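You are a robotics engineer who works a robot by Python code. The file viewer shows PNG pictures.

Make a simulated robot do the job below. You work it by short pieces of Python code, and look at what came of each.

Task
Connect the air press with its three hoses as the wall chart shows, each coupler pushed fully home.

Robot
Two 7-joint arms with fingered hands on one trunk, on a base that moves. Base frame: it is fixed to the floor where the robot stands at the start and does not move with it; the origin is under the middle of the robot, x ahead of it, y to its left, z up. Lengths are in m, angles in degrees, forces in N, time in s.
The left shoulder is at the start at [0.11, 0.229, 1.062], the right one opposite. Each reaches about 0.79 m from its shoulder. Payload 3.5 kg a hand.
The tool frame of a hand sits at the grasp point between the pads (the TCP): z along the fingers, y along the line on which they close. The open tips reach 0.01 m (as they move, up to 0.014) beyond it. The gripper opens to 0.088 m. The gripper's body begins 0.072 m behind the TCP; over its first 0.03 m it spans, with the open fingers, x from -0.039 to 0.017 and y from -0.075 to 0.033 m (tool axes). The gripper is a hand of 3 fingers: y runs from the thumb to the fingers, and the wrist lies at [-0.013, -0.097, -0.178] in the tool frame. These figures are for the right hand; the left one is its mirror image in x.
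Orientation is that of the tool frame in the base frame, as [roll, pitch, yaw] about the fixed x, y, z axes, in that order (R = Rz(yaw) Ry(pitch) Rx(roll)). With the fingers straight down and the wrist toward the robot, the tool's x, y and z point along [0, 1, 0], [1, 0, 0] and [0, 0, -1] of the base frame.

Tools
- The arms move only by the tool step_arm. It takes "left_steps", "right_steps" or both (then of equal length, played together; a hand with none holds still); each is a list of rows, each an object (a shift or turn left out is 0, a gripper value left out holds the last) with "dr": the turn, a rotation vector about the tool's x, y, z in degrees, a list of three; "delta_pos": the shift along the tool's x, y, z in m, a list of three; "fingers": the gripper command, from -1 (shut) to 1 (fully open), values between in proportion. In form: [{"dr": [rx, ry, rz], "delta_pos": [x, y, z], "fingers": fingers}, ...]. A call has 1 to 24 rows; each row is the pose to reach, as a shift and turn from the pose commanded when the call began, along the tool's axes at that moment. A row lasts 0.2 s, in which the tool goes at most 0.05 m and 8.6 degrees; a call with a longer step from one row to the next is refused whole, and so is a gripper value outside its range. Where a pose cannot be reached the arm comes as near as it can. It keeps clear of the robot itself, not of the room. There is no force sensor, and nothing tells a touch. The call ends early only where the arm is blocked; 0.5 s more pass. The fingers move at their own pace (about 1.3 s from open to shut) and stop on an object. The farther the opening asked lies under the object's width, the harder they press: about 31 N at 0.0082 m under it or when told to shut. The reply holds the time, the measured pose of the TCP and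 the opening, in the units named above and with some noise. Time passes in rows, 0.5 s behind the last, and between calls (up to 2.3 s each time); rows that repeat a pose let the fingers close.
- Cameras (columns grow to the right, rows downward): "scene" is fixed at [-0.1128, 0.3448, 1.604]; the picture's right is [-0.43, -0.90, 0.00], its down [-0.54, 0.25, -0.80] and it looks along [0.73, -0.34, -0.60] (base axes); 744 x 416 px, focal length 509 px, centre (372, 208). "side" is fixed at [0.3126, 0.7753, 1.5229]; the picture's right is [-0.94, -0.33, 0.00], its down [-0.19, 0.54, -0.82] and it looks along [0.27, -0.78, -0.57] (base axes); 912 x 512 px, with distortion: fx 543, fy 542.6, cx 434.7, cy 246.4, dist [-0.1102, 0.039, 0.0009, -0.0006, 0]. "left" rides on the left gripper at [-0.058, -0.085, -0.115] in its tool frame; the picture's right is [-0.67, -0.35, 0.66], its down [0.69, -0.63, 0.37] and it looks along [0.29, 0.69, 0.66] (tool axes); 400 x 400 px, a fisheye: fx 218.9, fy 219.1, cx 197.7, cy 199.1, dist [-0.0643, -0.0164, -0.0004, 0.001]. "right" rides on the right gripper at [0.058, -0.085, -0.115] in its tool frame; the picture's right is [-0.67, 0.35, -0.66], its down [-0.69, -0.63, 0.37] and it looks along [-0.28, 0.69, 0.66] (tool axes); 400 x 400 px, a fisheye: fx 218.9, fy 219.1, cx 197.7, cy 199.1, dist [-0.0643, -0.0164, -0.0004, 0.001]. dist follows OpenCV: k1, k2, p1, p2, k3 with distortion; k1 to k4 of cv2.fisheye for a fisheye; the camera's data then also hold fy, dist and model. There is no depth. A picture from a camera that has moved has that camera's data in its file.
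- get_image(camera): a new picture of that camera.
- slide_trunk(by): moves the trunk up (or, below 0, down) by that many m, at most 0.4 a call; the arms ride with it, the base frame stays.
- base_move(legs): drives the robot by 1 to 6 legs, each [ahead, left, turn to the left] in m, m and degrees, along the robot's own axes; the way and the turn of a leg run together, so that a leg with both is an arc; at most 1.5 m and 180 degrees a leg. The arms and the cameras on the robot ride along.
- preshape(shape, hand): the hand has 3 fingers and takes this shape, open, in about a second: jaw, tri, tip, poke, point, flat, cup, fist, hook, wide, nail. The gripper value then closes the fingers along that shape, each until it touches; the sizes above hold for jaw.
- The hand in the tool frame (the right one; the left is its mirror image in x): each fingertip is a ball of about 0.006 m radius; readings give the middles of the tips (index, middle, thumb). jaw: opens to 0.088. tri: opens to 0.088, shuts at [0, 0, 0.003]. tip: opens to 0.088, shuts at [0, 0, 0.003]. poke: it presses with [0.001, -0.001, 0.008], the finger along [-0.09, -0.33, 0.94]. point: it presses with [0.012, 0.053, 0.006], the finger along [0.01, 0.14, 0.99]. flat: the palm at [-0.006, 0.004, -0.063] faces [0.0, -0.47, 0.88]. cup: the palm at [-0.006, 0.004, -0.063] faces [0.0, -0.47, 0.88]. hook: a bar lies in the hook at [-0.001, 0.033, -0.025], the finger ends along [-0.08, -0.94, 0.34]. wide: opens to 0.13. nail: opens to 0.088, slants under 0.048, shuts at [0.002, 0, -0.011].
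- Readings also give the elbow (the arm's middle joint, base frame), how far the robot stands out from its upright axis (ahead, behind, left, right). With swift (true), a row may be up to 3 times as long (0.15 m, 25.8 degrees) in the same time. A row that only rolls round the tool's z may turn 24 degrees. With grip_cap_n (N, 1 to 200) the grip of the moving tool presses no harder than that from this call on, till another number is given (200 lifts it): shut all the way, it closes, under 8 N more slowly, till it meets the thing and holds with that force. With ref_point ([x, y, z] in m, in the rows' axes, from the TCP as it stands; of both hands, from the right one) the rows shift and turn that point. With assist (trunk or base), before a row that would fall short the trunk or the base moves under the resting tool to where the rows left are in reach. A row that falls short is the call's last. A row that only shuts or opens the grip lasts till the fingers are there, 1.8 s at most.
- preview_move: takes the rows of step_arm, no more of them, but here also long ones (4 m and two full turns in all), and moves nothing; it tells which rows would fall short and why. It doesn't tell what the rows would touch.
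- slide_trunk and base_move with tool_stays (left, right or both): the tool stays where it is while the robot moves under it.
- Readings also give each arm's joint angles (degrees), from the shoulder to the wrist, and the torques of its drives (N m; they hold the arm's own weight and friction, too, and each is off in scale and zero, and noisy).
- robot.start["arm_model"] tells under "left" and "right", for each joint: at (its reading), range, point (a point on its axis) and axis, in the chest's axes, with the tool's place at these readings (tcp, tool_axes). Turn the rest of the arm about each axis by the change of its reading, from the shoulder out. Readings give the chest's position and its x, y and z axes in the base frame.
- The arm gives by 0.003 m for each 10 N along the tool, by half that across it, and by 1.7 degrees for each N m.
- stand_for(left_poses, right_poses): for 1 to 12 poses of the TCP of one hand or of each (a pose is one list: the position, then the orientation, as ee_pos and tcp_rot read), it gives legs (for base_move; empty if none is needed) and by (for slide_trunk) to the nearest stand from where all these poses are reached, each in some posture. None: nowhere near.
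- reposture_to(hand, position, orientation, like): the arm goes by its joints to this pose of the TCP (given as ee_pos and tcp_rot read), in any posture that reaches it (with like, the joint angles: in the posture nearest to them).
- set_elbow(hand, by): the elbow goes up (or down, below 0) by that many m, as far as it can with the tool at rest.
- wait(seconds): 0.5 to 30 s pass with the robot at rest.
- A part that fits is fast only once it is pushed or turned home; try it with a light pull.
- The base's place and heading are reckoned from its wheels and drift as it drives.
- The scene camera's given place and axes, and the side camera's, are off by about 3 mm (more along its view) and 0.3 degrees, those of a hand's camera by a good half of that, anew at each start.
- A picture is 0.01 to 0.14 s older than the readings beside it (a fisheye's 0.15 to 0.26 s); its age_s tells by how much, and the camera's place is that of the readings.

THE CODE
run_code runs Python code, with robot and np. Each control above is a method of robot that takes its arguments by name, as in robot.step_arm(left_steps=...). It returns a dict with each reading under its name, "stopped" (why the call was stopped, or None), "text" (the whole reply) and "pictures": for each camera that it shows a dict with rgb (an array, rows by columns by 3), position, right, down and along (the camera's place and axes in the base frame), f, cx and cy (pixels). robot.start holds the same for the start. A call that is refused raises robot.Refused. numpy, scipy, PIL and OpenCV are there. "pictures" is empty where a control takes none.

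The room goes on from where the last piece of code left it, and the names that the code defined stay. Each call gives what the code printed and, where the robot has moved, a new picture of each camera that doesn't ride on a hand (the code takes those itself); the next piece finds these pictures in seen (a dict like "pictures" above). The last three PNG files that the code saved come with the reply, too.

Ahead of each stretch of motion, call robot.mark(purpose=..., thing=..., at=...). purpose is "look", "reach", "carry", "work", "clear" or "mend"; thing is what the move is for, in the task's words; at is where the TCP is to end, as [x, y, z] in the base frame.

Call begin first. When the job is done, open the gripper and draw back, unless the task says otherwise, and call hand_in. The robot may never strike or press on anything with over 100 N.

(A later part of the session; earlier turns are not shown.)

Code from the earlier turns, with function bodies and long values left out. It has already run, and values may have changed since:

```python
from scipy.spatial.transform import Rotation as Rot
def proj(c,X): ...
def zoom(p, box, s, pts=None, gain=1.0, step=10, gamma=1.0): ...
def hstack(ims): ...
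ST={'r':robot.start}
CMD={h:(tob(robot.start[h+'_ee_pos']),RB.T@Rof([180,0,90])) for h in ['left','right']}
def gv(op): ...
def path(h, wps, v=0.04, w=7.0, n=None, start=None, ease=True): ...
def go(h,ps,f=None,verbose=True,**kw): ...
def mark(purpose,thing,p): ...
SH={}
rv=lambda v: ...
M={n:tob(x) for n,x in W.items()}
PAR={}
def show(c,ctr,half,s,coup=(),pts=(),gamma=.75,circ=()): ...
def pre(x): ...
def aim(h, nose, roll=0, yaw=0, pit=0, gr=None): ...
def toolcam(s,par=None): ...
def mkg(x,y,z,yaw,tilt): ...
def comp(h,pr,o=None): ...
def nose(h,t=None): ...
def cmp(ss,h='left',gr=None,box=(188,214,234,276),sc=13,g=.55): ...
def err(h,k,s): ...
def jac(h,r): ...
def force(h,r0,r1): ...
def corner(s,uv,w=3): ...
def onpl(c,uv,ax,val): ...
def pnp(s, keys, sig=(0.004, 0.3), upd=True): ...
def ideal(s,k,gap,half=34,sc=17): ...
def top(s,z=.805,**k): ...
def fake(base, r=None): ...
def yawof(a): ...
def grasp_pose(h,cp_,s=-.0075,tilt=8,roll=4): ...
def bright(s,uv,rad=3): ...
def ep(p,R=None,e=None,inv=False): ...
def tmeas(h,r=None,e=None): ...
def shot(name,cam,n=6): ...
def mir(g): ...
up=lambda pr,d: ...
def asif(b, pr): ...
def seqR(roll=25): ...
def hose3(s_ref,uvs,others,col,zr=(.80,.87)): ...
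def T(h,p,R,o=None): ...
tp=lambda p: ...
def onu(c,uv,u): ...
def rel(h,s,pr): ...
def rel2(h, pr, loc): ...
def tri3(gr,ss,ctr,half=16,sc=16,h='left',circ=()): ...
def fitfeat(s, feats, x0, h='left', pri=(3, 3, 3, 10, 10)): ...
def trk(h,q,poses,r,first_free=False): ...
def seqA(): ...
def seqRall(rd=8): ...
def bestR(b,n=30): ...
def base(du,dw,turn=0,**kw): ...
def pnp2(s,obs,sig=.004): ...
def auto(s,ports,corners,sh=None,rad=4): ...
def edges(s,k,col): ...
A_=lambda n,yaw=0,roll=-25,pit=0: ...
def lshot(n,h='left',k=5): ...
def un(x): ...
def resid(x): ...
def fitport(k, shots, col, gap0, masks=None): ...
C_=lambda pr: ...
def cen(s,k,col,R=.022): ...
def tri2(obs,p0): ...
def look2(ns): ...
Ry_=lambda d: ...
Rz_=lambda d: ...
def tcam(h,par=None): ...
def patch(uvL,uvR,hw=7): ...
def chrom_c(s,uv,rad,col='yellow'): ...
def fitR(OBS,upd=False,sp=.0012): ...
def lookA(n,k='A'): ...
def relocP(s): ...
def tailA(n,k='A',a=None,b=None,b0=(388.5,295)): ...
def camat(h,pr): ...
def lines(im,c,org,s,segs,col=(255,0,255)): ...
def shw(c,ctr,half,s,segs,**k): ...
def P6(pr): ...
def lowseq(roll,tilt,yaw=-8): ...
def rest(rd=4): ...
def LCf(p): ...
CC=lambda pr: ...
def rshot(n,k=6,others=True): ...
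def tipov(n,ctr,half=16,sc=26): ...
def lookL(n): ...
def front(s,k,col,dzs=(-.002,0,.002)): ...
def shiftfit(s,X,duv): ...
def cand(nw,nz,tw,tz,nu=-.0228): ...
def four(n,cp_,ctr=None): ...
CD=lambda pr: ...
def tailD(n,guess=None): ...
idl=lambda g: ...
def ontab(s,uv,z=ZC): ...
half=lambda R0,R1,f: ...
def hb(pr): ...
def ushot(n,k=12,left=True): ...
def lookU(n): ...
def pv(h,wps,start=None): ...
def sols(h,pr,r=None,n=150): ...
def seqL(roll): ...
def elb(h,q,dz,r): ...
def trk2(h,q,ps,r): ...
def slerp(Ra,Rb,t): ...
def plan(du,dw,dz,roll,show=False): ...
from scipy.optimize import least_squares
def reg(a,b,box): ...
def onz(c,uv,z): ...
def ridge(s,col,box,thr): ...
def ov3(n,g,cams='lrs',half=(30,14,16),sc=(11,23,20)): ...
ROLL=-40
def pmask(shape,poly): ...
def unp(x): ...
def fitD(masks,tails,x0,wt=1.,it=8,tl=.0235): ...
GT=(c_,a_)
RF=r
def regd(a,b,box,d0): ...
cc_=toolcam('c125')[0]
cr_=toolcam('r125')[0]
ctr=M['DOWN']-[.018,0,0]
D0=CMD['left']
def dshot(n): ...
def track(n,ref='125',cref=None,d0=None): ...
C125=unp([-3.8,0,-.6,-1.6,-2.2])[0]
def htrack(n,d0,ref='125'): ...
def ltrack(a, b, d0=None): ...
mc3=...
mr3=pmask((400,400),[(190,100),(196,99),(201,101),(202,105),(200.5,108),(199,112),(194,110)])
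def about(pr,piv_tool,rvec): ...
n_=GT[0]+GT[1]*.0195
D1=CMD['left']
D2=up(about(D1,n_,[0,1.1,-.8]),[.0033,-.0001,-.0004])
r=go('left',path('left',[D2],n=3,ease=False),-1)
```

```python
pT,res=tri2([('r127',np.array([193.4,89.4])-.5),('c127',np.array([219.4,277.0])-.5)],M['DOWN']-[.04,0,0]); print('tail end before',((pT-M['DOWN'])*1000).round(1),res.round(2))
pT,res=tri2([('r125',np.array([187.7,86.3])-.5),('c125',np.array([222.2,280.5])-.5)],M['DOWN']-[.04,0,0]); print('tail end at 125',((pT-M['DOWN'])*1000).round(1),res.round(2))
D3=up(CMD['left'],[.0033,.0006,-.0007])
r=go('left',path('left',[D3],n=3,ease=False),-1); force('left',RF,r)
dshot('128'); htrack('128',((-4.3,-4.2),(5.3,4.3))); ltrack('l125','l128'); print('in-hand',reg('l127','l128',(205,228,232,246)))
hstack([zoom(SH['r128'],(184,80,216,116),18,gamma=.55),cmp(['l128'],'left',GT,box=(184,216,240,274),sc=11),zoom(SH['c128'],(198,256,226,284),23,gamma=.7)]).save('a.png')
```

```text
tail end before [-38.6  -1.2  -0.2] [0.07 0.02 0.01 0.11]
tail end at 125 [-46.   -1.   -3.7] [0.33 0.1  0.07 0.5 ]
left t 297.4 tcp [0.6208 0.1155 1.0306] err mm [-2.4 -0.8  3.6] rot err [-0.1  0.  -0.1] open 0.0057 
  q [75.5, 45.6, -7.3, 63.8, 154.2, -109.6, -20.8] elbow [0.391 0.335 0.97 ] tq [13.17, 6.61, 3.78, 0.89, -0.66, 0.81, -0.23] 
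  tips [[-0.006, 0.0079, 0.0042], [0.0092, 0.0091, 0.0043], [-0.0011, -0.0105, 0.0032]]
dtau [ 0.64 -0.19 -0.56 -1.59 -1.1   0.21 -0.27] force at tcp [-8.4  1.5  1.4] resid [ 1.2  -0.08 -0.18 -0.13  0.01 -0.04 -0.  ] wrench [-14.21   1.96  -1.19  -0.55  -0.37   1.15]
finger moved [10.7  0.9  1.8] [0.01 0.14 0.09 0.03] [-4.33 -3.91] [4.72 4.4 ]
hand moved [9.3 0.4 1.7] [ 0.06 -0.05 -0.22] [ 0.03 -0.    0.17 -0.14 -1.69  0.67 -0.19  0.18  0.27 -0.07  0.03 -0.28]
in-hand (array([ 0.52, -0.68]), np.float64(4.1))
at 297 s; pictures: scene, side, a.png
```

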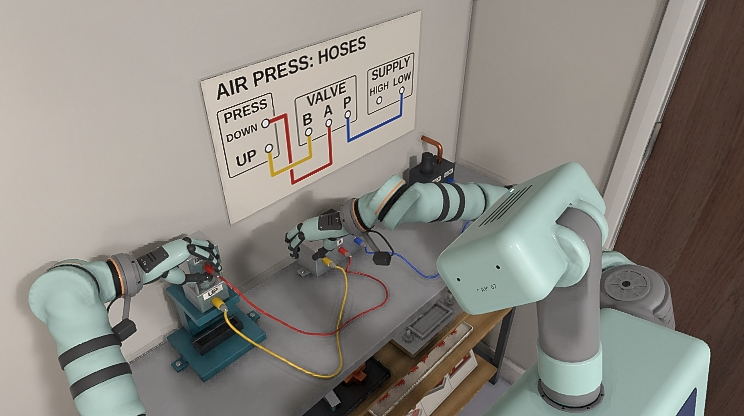

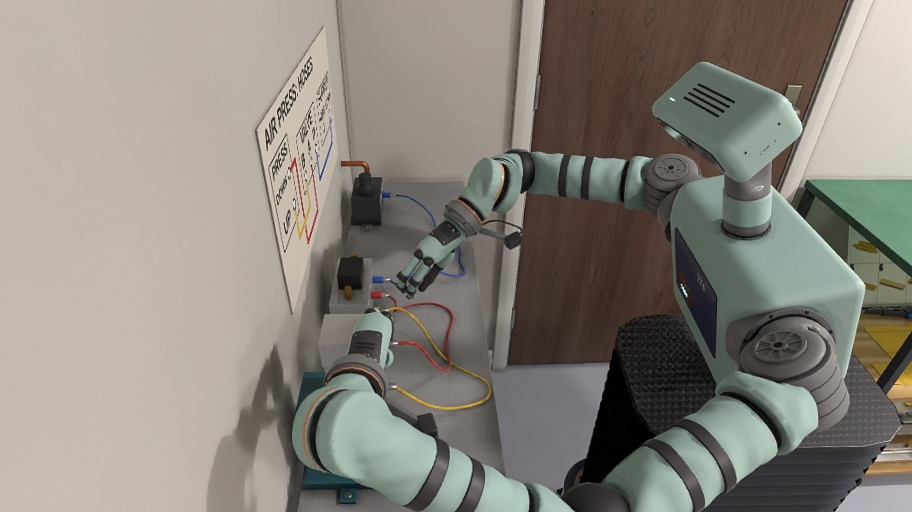

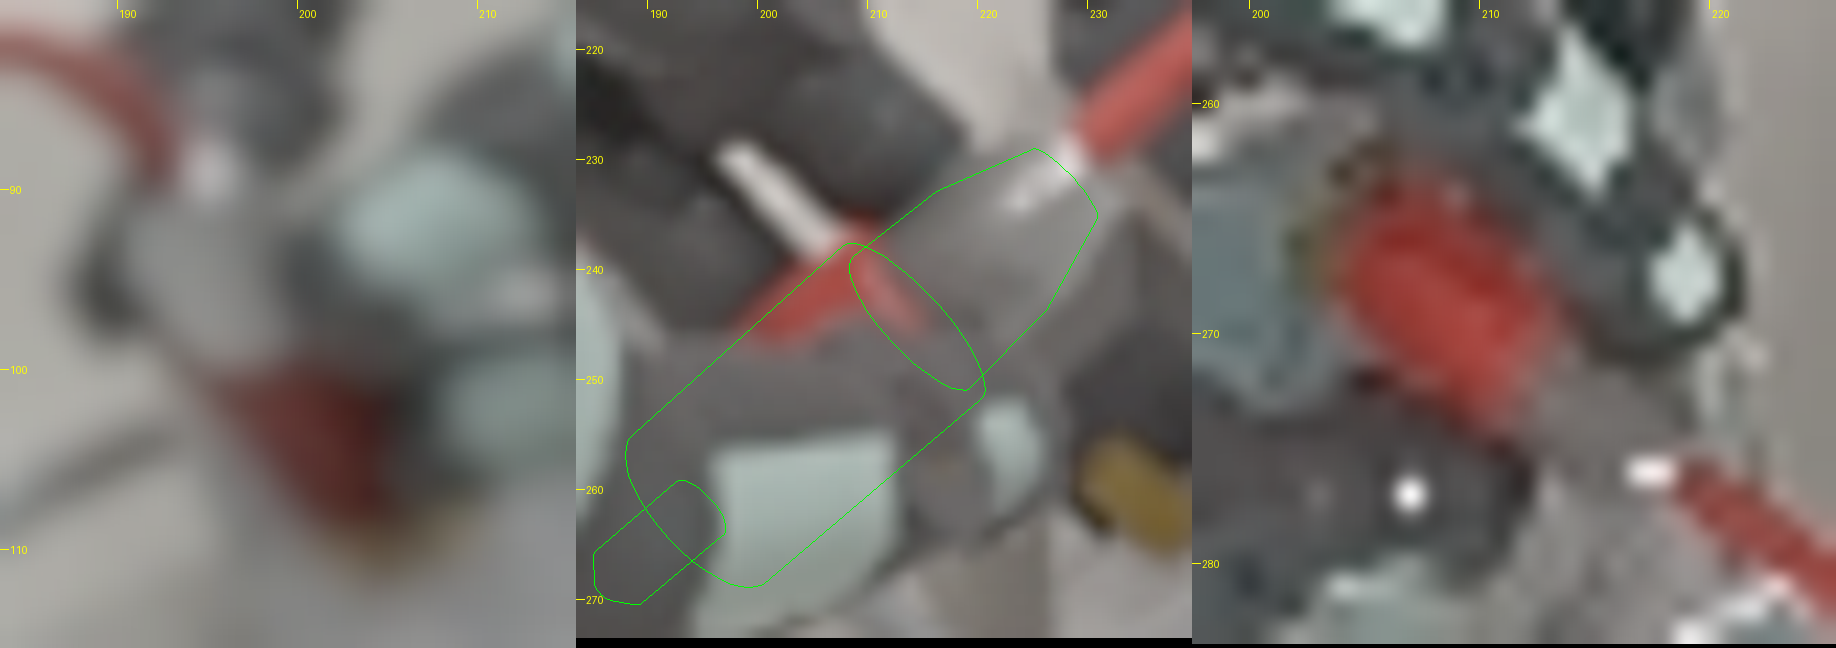

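```python
pT,res=tri2([('r128',np.array([193.2,90.55])-.5),('c128',np.array([219.0,277.0])-.5)],M['DOWN']-[.04,0,0]); print('tail end',((pT-M['DOWN'])*1000).round(1),res.round(2))
R125=toolcam('l125')[1][1]; T125=C125-R125@GT[0]; OFF=T125-D0[0]; print('true-cmd at 125',(OFF*1000).round(1),'true-cmd at 123',((toolcam('l123')[1][0]-SH['l123']['cmd']['left'][0])*1000).round(1))
depth=.0095+ (pT[0]-M['DOWN'][0]+.0335); print('depth',depth)
GP=mkg(9,-1.3,2.6+9*np.tan(np.radians(8)),-8,8)
tp=aim('left',M['DOWN']+[depth,0,0],ROLL,gr=GP); cp2=(tp[0]-OFF,R125.T@R125@(D0[1]@R125.T@tp[1]))
c0=CMD['left']; e1=up(c0,[-.002,0,0]); e2=up(c0,[-.004,0,0])
ps=[e1,e2,e2]+path('left',[cp2],start=e2,n=4)
t=trk2('left',np.array(ST['r']['left_joint angles']),ps+[up(cp2,[.014,0,0])],ST['r']); print(t['marg'],t['clear'],t['Q'][-1].round(0)); print('shift from eased',((cp2[0]-e2[0])*1000).round(1),np.degrees(Rot.from_matrix(cp2[1]@e2[1].T).as_rotvec()).round(1))
print(pv('left',[cp2,up(cp2,[.014,0,0])])['text'][:120])
```

```text
tail end [-37.5  -1.1  -0.5] [-0.04 -0.01 -0.01 -0.05]
true-cmd at 125 [-0.7  1.6  0.9] true-cmd at 123 [0.1 1.8 1.8]
depth 0.005548076751309602
[ 95.  67. 140.  61.  10.  54. 141.] 0.06 [  73.   44.   -3.   67.  146. -106.  -31.]
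shift from eased [-0.9 -0.4 -1.6] [  0.4 -11.5   2.3]
every row is in reach
left fingertips at the last pose, as now bent (base frame): [[0.547, 0.322, 1.028], [0.561, 0.327,
at 297 s; pictures: scene, side
```

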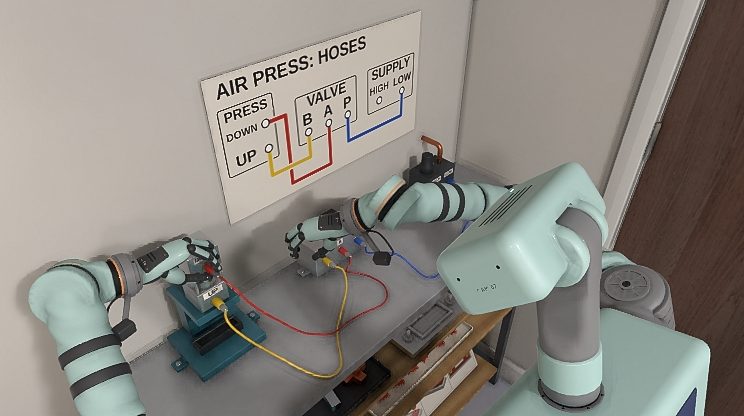

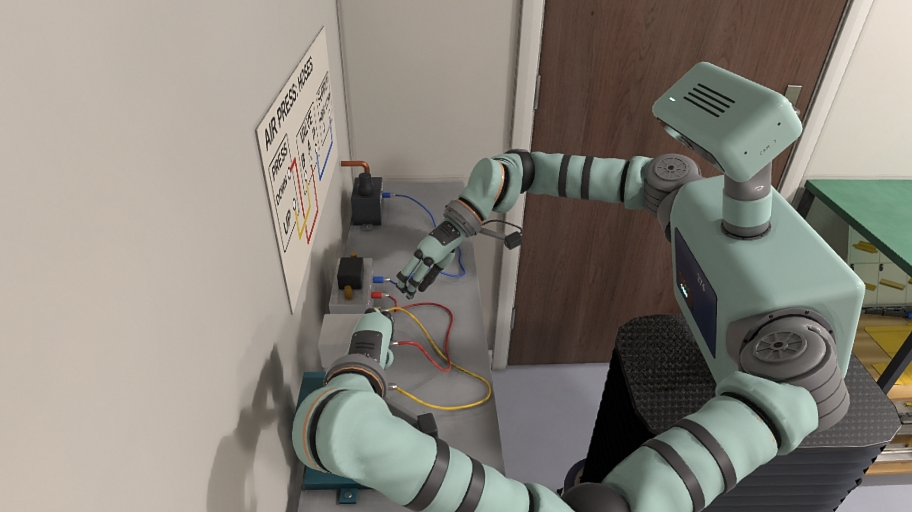

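```python
OFF=np.array([-.0004,.0017,.0013]); cp2=(tp[0]-OFF,cp2[1])
e1=up(c0,[-.002,0,-.0002]); e2=up(c0,[-.0038,0,-.0004])
ps=[e1,e2,e2,e2]+path('left',[cp2],start=e2,n=4)
mark('work','red coupler in DOWN: pushing grip',tp[0])
r=go('left',ps,[-1,-1]+[gv(.022)]*6)
RF2=r
dshot('129'); shot('s129','side',6)
hstack([zoom(SH['r129'],(180,76,220,120),15,gamma=.55),cmp(['l129'],'left',GP,box=(180,212,240,276),sc=10),zoom(SH['c129'],(196,254,228,286),21,gamma=.7)]).save('a.png')
```

```text
left t 300.0 tcp [0.6167 0.1175 1.0264] err mm [-1.4  1.7  1.4] rot err [0.2 0.2 0.1] open 0.0213 
  q [69.9, 45.4, -2.3, 74.4, 145.9, -103.4, -28.1] elbow [0.38  0.349 0.948] tq [12.61, 6.58, 3.7, 2.39, 0.4, 0.53, 0.07] 
  tips [[-0.0055, 0.0172, 0.0038], [0.009, 0.0168, 0.0043], [0.0005, -0.0181, 0.0028]]
at 300 s; pictures: scene, side, a.png
```

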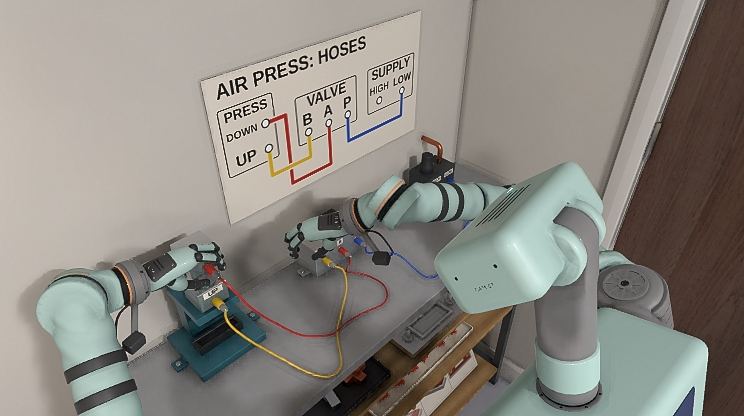

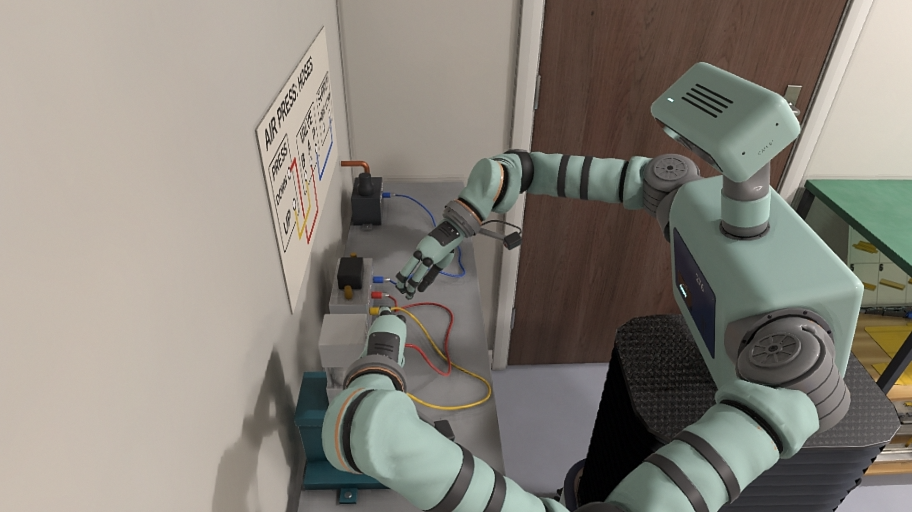

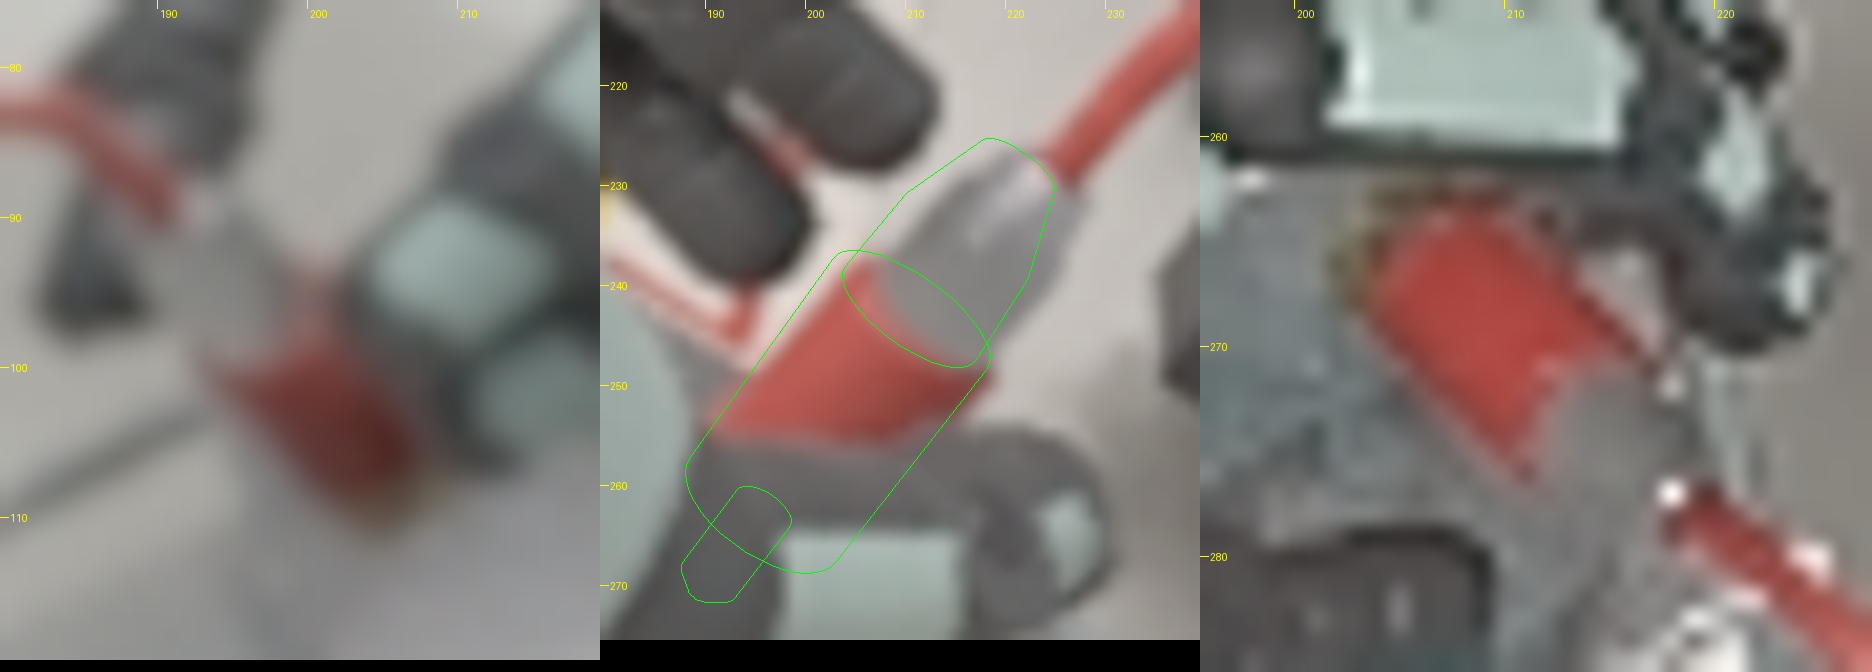

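```python
pT,res=tri2([('r129',np.array([191.3,90.6])-.5),('c129',np.array([219.0,278.3])-.5)],M['DOWN']-[.04,0,0]); print('tail end',((pT-M['DOWN'])*1000).round(1),res.round(2))
dh=ltrack('l123','l129'); T129=toolcam('l123')[1][0]+dh; print('true TCP - wanted',((T129-tp[0])*1000).round(1),'reading-based',((toolcam('l129')[1][0]-tp[0])*1000).round(1))
PAR['shotl129']=PAR['shotl123']+np.r_[T129-toolcam('l129')[1][0],0,0,0]
mc4=pmask((416,744),[(202,271),(205,270),(206.5,266),(211,264.5),(214,266),(215.5,269),(212,273),(211,279),(205,279),(201,275)])
ml4=pmask((400,400),[(194,250),(203,236),(207,234),(207,240),(213,247),(221,247),(221,252),(210,254),(194,253)])
mr4=pmask((400,400),[(190,100),(196,101),(201,101),(202,105),(200.5,108),(199,112),(194,110)])
x5=fitD({'c129':mc4,'r129':mr4,'l129':ml4},{'r129':(191.3,90.6),'c129':(219.0,278.3),'l129':(225.8,228.3)},[5,0,0,-1,-2.5],wt=1.)
cp_=unp(x5); pt,Rt=toolcam('l129')[1]; c_=Rt.T@(cp_[0]-pt); a_=Rt.T@cp_[1]; print('in tool',(c_*1000).round(1),a_.round(3),'at x=0',((c_-a_*c_[0]/a_[0])*1000).round(1))
hstack([show(toolcam('r129')[0],ctr,20,16,[cp_],gamma=.6),show(toolcam('l129')[0],ctr,32,10,[cp_],gamma=.6),show(toolcam('c129')[0],ctr,14,23,[cp_],gamma=.6)]).save('a.png')
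```

```text
tail end [-38.   -0.2  -3.8] [0.34 0.1  0.06 0.51]
hand moved [24.9 -0.7 -2.7] [-0.19  0.56 -0.84] [-0.01  0.79  0.13 -0.93  0.01  0.68 -0.21 -0.05  0.72 -0.93 -0.33  0.03]
true TCP - wanted [-0.6  0.7 -0.4] reading-based [-1.1 -1.1 -0.6]
nose u,w,z; tail w,z [ 4.42 -0.4   1.41 -0.33 -3.28] sd [0.06 0.16 0.11 0.12 0.08]
in tool [ 8.6 -0.6  4.7] [ 0.997 -0.063  0.048] at x=0 [ 0.  -0.1  4.3]
origin (181, 79) scale 16
origin (173, 217) scale 10
origin (197, 257) scale 23
at 300 s; pictures: a.png
```

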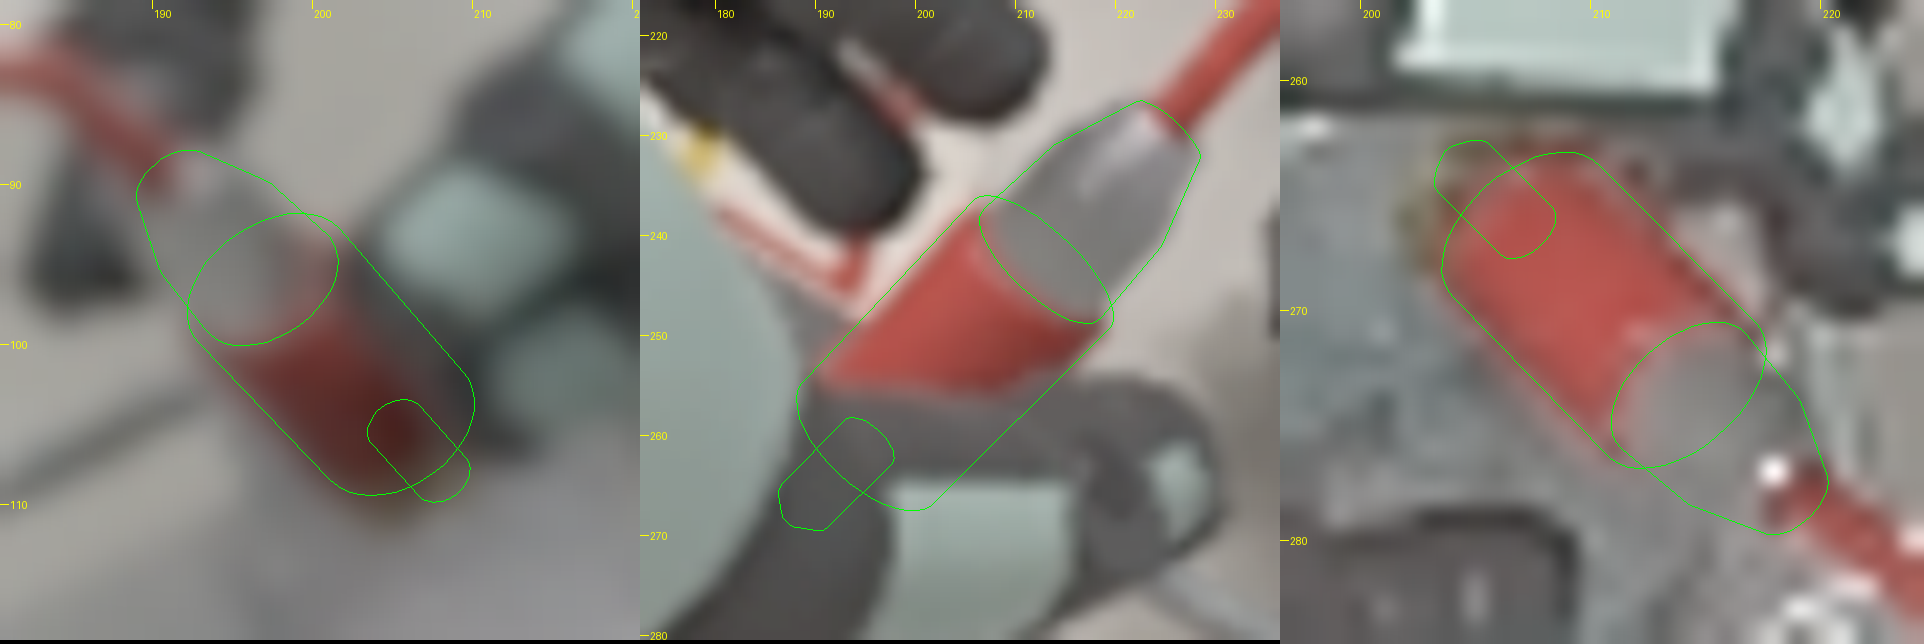

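```python
c0=CMD['left']; P0=(c0[0]+c0[1][:,2]*.0012,c0[1])
r=go('left',[P0,P0,P0],[gv(.022),gv(.022),-1],grip_cap_n=20); RP0=r; force('left',RF2,r)
dshot('130'); dh=ltrack('l129','l130')
def lookD(n,g=None): return hstack([zoom(SH['r'+n],(180,76,220,120),15,gamma=.55),cmp(['l'+n],'left',g or GP,box=(180,212,240,276),sc=10),zoom(SH['c'+n],(196,254,228,286),21,gamma=.7)])
lookD('130').save('a.png')
```

```text
left t 301.7 tcp [0.6174 0.1162 1.0248] err mm [-0.8  1.3  0.7] rot err [0.2 0.2 0. ] open 0.0065 
  q [69.9, 45.3, -2.4, 74.4, 145.9, -103.4, -28.1] elbow [0.38  0.348 0.947] tq [12.65, 6.45, 3.93, 1.66, 0.02, 0.49, -0.01] 
  tips [[-0.003, 0.008, 0.0027], [0.0109, 0.0082, 0.0034], [0.0002, -0.0107, 0.0022]]
dtau [ 0.04 -0.13  0.23 -0.73 -0.38 -0.04 -0.08] force at tcp [-2.4 -0.6  0.4] resid [ 0.34 -0.51  0.14 -0.13  0.02 -0.02 -0.  ] wrench [-4.49 -0.48 -0.44 -0.17 -0.17  0.45]
hand moved [-0.2 -1.1 -1.4] [ 0.12 -0.71  0.51] [ 0.01  0.01 -0.09 -0.03 -0.11  0.05  0.08 -0.07 -0.12  0.02  0.4   0.11]
at 302 s; pictures: scene, side, a.png
```

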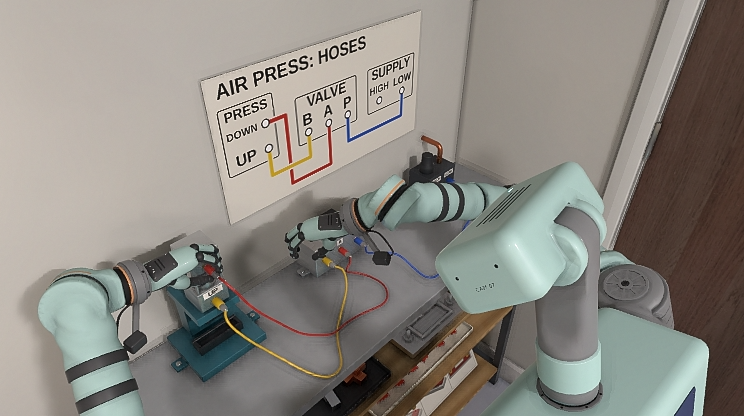

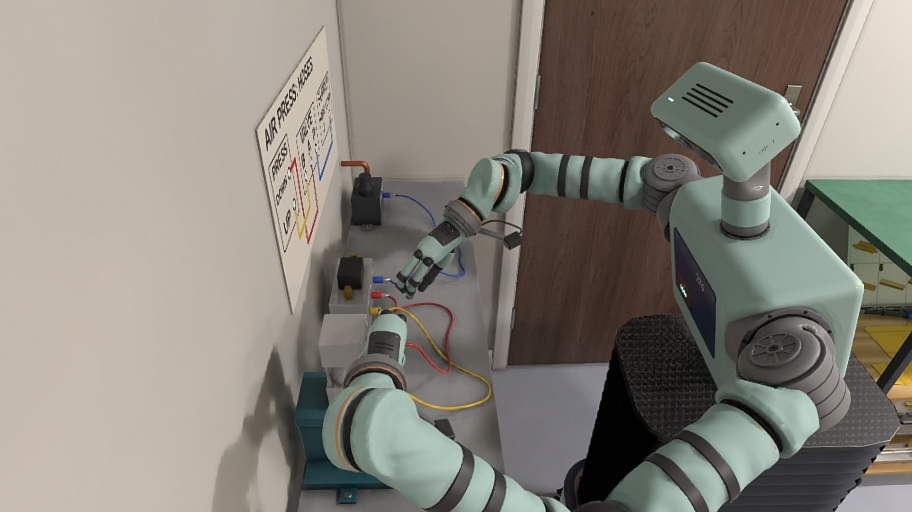

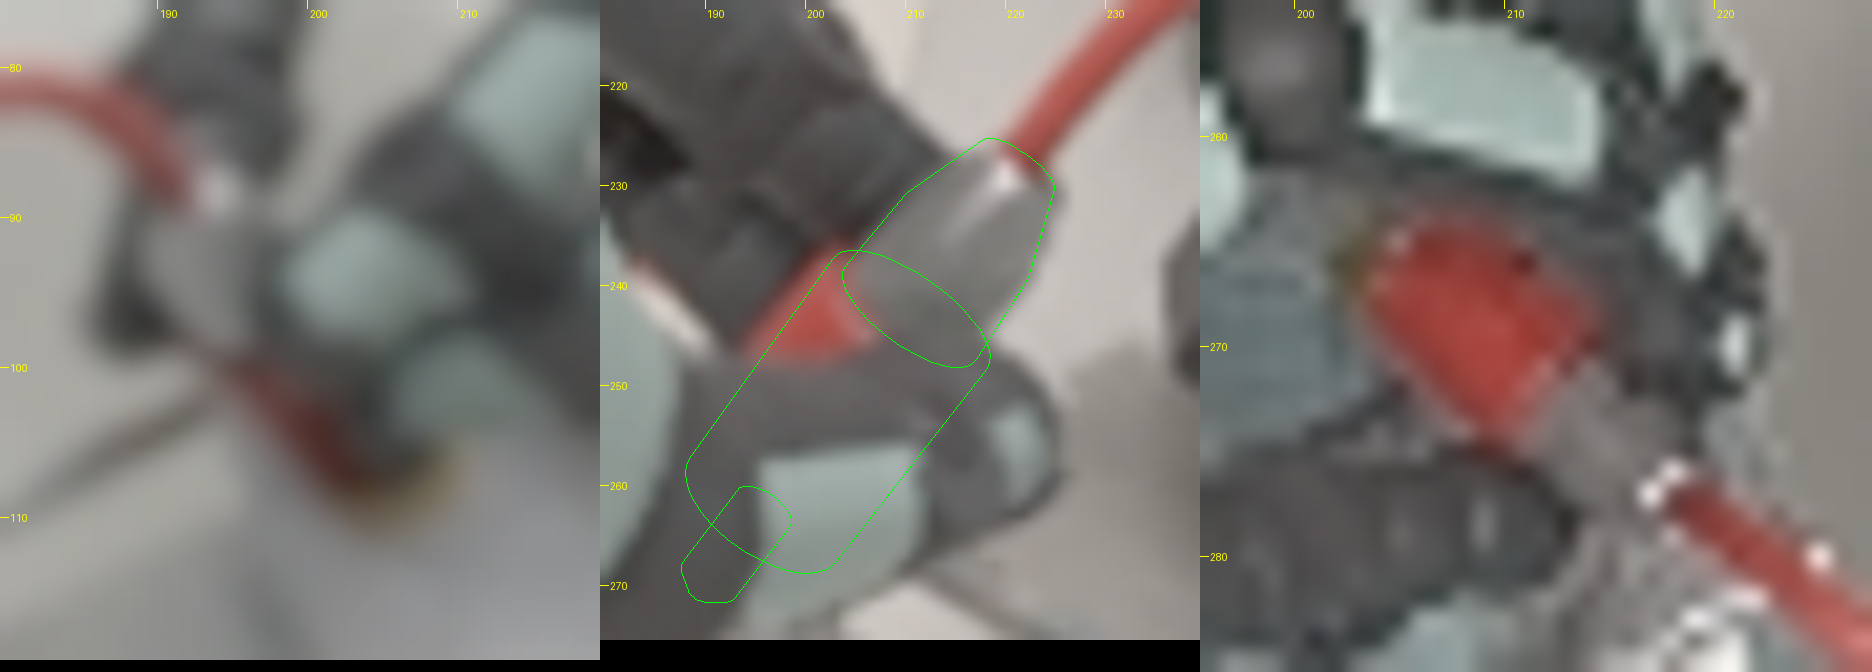

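```python
def tailD(n,ur,uc):
    pT,res=tri2([('r'+n,np.array(ur)-.5),('c'+n,np.array(uc)-.5)],M['DOWN']-[.04,0,0]); print('tail end',((pT-M['DOWN'])*1000).round(1),res.round(2)); return pT-M['DOWN']
tl=tailD('130',(192.2,89.7),(218.2,277.8))
st_=np.array([0,np.clip(-(tl[1]+.0005)*.55,-.001,.001),np.clip(-(tl[2]+.0005)*.55-.0003,-.001,.0013)]); print('steer',st_*1000)
mark('work','red coupler home in DOWN',M['DOWN']-[.019,0,-.002])
ps=[up(P0,st_*k+[d,0,0]) for k,d in ((.7,.001),(1,.003),(1,.0055),(1,.008),(1,.0095))]
r=go('left',ps,-1); force('left',RP0,r); force('left',RF2,r)
dshot('131'); dh=ltrack('l130','l131'); print('in-hand',reg('l130','l131',(200,224,226,246)))
lookD('131').save('a.png')
```

```text
tail end [-37.8   0.8  -2.2] [0.39 0.11 0.07 0.57]
steer [ 0.     -0.7295  0.6086]
left t 303.0 tcp [0.6233 0.1149 1.028 ] err mm [-4.4  0.6  3.3] rot err [ 0.2  0.2 -0.3] open 0.0062 
  q [71.8, 44.6, -3.1, 71.0, 146.1, -104.6, -29.1] elbow [0.385 0.339 0.954] tq [12.09, 7.47, 4.03, 0.65, -1.21, 0.91, -0.34] 
  tips [[-0.0031, 0.0091, 0.0028], [0.0077, 0.0089, 0.0032], [-0.002, -0.0092, 0.0018]]
dtau [-0.56  1.02  0.1  -1.01 -1.23  0.42 -0.33] force at tcp [-9.3  1.3  0.2] resid [-0.56  0.83  0.03  0.55 -0.1   0.01 -0.04] wrench [-3.17  1.07  1.82  0.3   0.54 -1.27]
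dtau [-0.52  0.89  0.33 -1.74 -1.61  0.38 -0.41] force at tcp [-11.6   0.6   0.6] resid [-0.19  0.3   0.19  0.42 -0.07 -0.01 -0.04] wrench [-7.93  0.58  1.33  0.11  0.35 -0.77]
hand moved [ 6.  -1.7  2. ] [-0.1  -0.08 -0.1 ] [-0.02  0.02  0.26 -0.   -0.2   0.18 -0.09  0.02  0.44 -0.05 -0.24 -0.36]
in-hand (array([-0.1, -1.9]), np.float64(9.3))
at 303 s; pictures: scene, side, a.png
```

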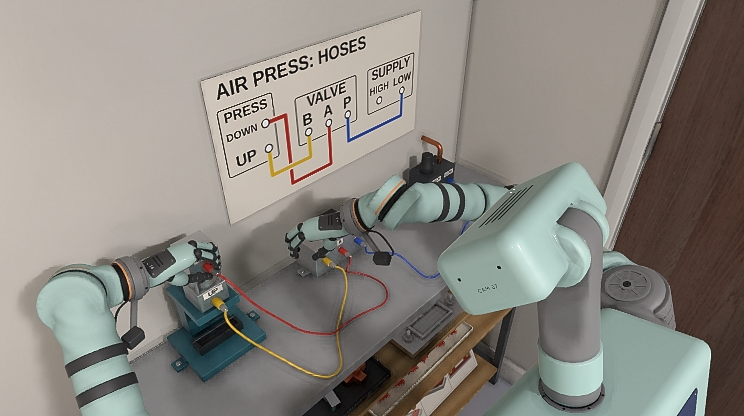

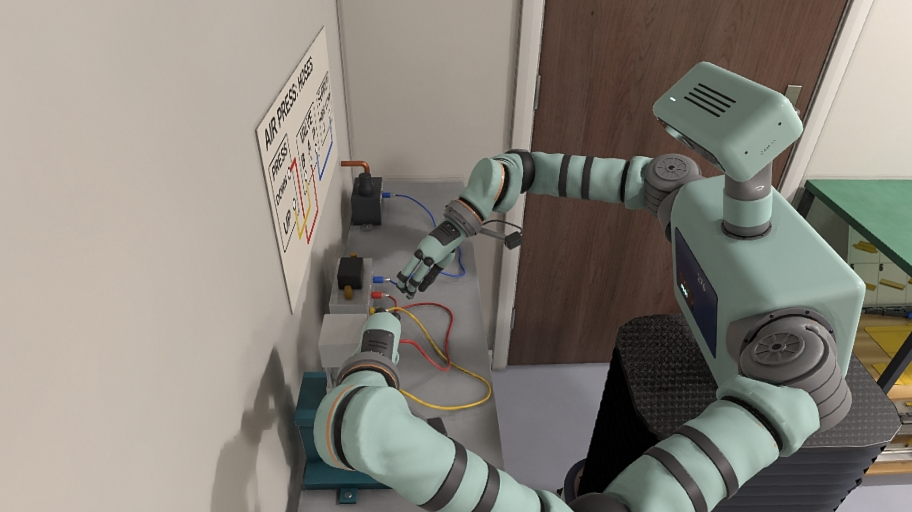

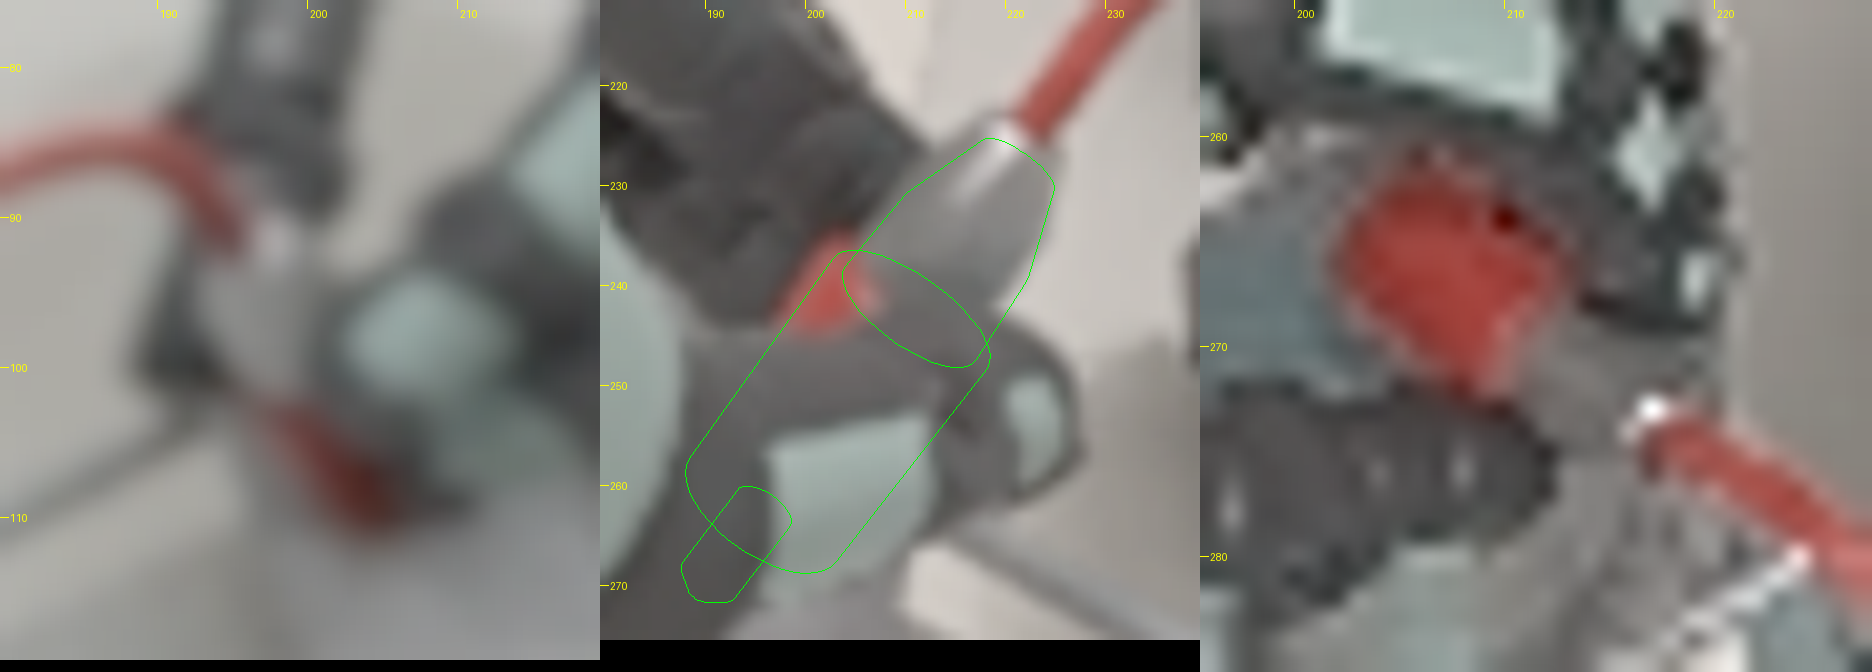

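```python
tl=tailD('131',(195.9,92.8),(217.3,274.6))
st2=np.array([0,np.clip(-(tl[1]+.0005)*.55,-.001,.001),np.clip(-(tl[2]+.0005)*.55-.0003,-.001,.001)]); print('steer',st2*1000)
c0=CMD['left']
r=go('left',[up(c0,st2*k+[d,0,0]) for k,d in ((.6,.0012),(1,.0024),(1,.0032))],-1); force('left',RF2,r)
dshot('132'); dh=ltrack('l131','l132'); print('in-hand',reg('l131','l132',(200,224,226,246)),'tail c',reg('c131','c132',(214,271,222,279)),'tail r',reg('r131','r132',(190,85,200,96)))
lookD('132').save('a.png')
```

```text
tail end [-32.9  -1.2   1. ] [0.14 0.04 0.02 0.21]
steer [ 0.      0.3761 -1.    ]
left t 303.8 tcp [0.6245 0.1151 1.0268] err mm [-6.3  0.5  3.1] rot err [-0.  -0.1 -0.4] open 0.0062 
  q [72.3, 44.4, -3.2, 69.9, 146.5, -105.2, -29.6] elbow [0.385 0.339 0.954] tq [13.43, 7.09, 4.34, -0.49, -1.67, 1.32, -0.53] 
  tips [[-0.0031, 0.0091, 0.0028], [0.0085, 0.009, 0.0037], [-0.0036, -0.0099, 0.0029]]
dtau [ 0.82  0.51  0.64 -2.88 -2.07  0.79 -0.6 ] force at tcp [-17.6   1.6  -0.3] resid [ 0.6  -0.26  0.17  0.07  0.01 -0.05 -0.05] wrench [-19.41   1.8   -1.51  -0.26  -0.1    0.39]
hand moved [ 1.2  0.6 -0.2] [ 0.01  0.02 -0.12] [ 0.02  0.03 -0.   -0.08 -0.16  0.2  -0.02  0.04  0.1  -0.07  0.04 -0.1 ]
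in-hand (array([ 0.09, -0.16]), np.float64(3.6)) tail c (array([-0.26,  0.17]), np.float64(8.6)) tail r (array([-0.05,  0.67]), np.float64(2.8))
at 304 s; pictures: scene, side, a.png
```

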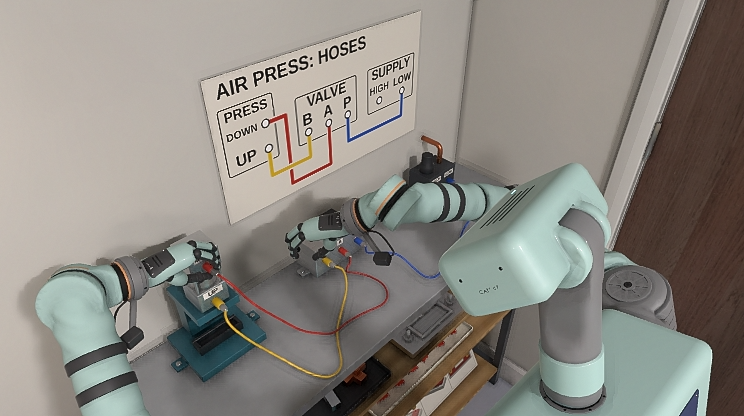

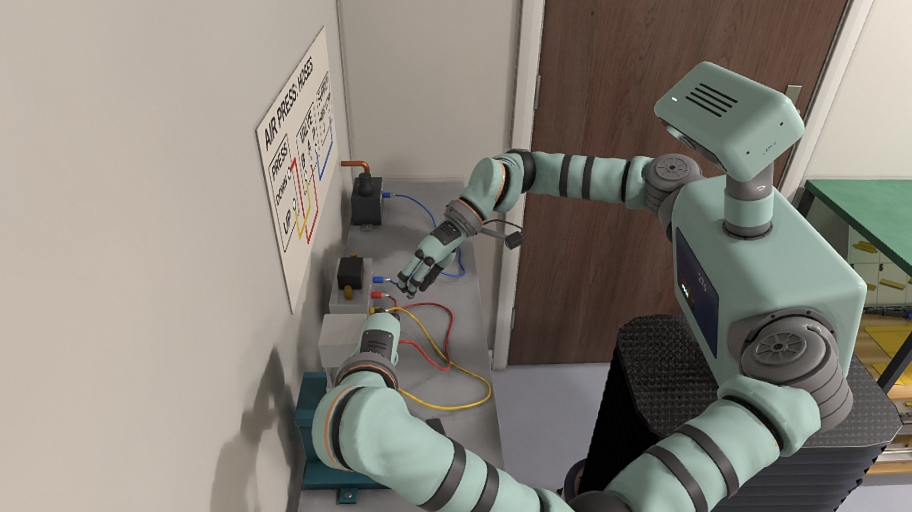

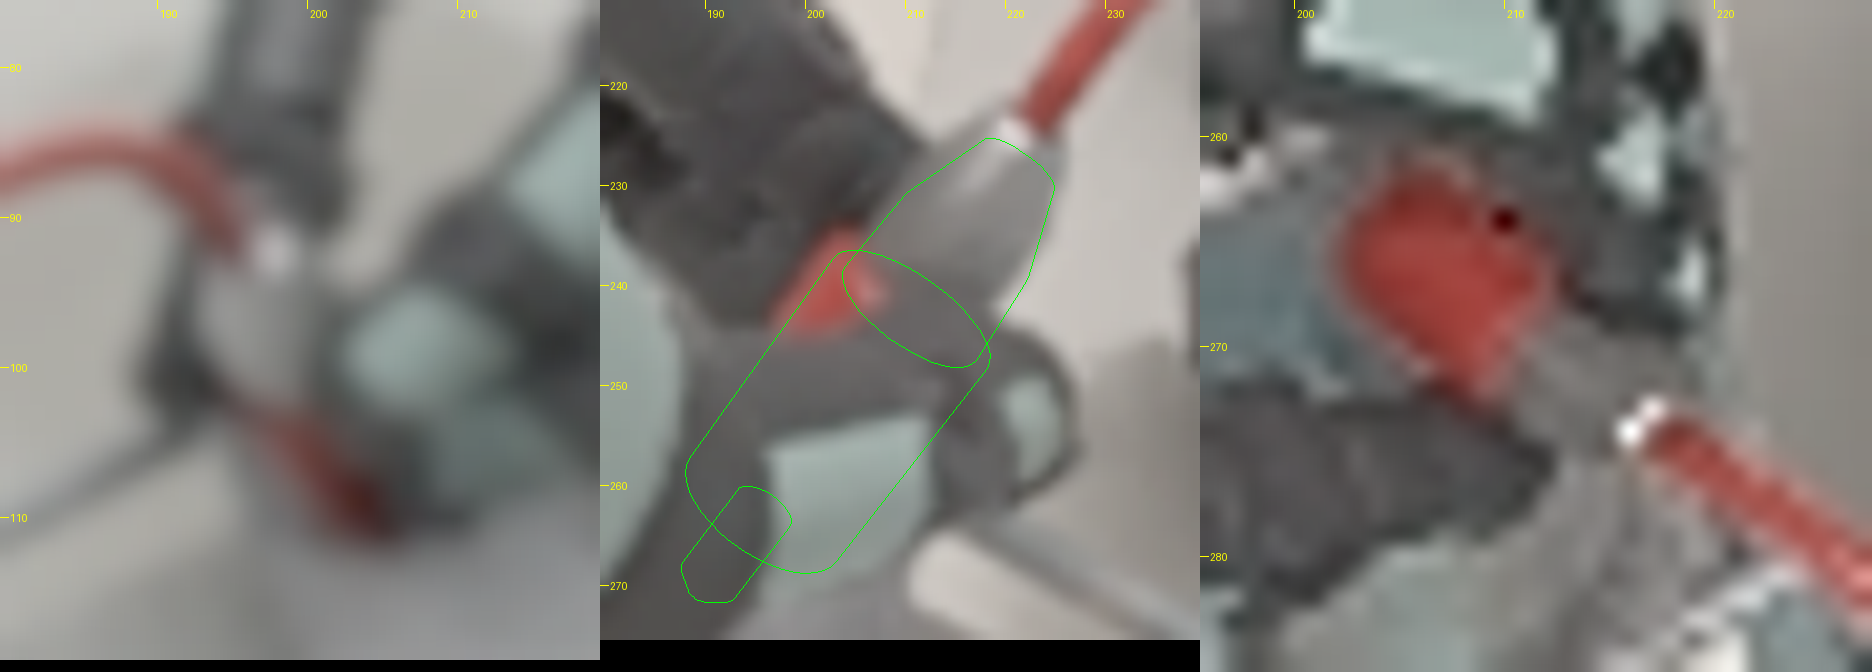

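```python
c0=CMD['left']; mark('work','red coupler in DOWN: light pull',M['DOWN']-[.02,0,-.002])
r=go('left',[up(c0,np.array([-.0088,-.0002,.0023])*k) for k in (.15,.4,.65,.87,1)],-1,grip_cap_n=16); force('left',RF2,r)
dshot('133'); dh=ltrack('l132','l133'); print('in-hand',reg('l132','l133',(200,224,226,246)),'tail c',reg('c132','c133',(214,271,222,279)),'sleeve c',reg('c132','c133',(201,261,212,272)))
lookD('133').save('a.png')
```

```text
left t 305.3 tcp [0.6237 0.1156 1.0274] err mm [1.7 1.1 1.4] rot err [ 0.1  0.2 -0.2] open 0.0062 
  q [71.2, 45.1, -2.8, 72.6, 146.2, -104.1, -28.5] elbow [0.382 0.342 0.952] tq [12.41, 6.41, 3.7, 3.84, 1.05, 0.48, 0.29] 
  tips [[-0.0052, 0.0069, 0.0032], [0.0077, 0.0093, 0.0024], [-0.0021, -0.0113, 0.0018]]
dtau [-0.2  -0.17  0.    1.45  0.65 -0.05  0.22] force at tcp [ 5.3  0.4 -0.5] resid [-0.55  0.34  0.12  0.32 -0.13  0.04  0.05] wrench [ 9.72  0.36  0.81  0.21  0.33 -1.01]
hand moved [-2.  -0.  -0.2] [ 0.2  -0.05  0.06] [-0.02 -0.1  -0.06  0.11  0.18 -0.25  0.07  0.   -0.07  0.11 -0.03  0.07]
in-hand (array([-2.26,  1.67]), np.float64(6.2)) tail c (array([-0.98,  1.12]), np.float64(7.5)) sleeve c (array([-0.5 ,  0.63]), np.float64(5.6))
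at 305 s; pictures: scene, side, a.png
```

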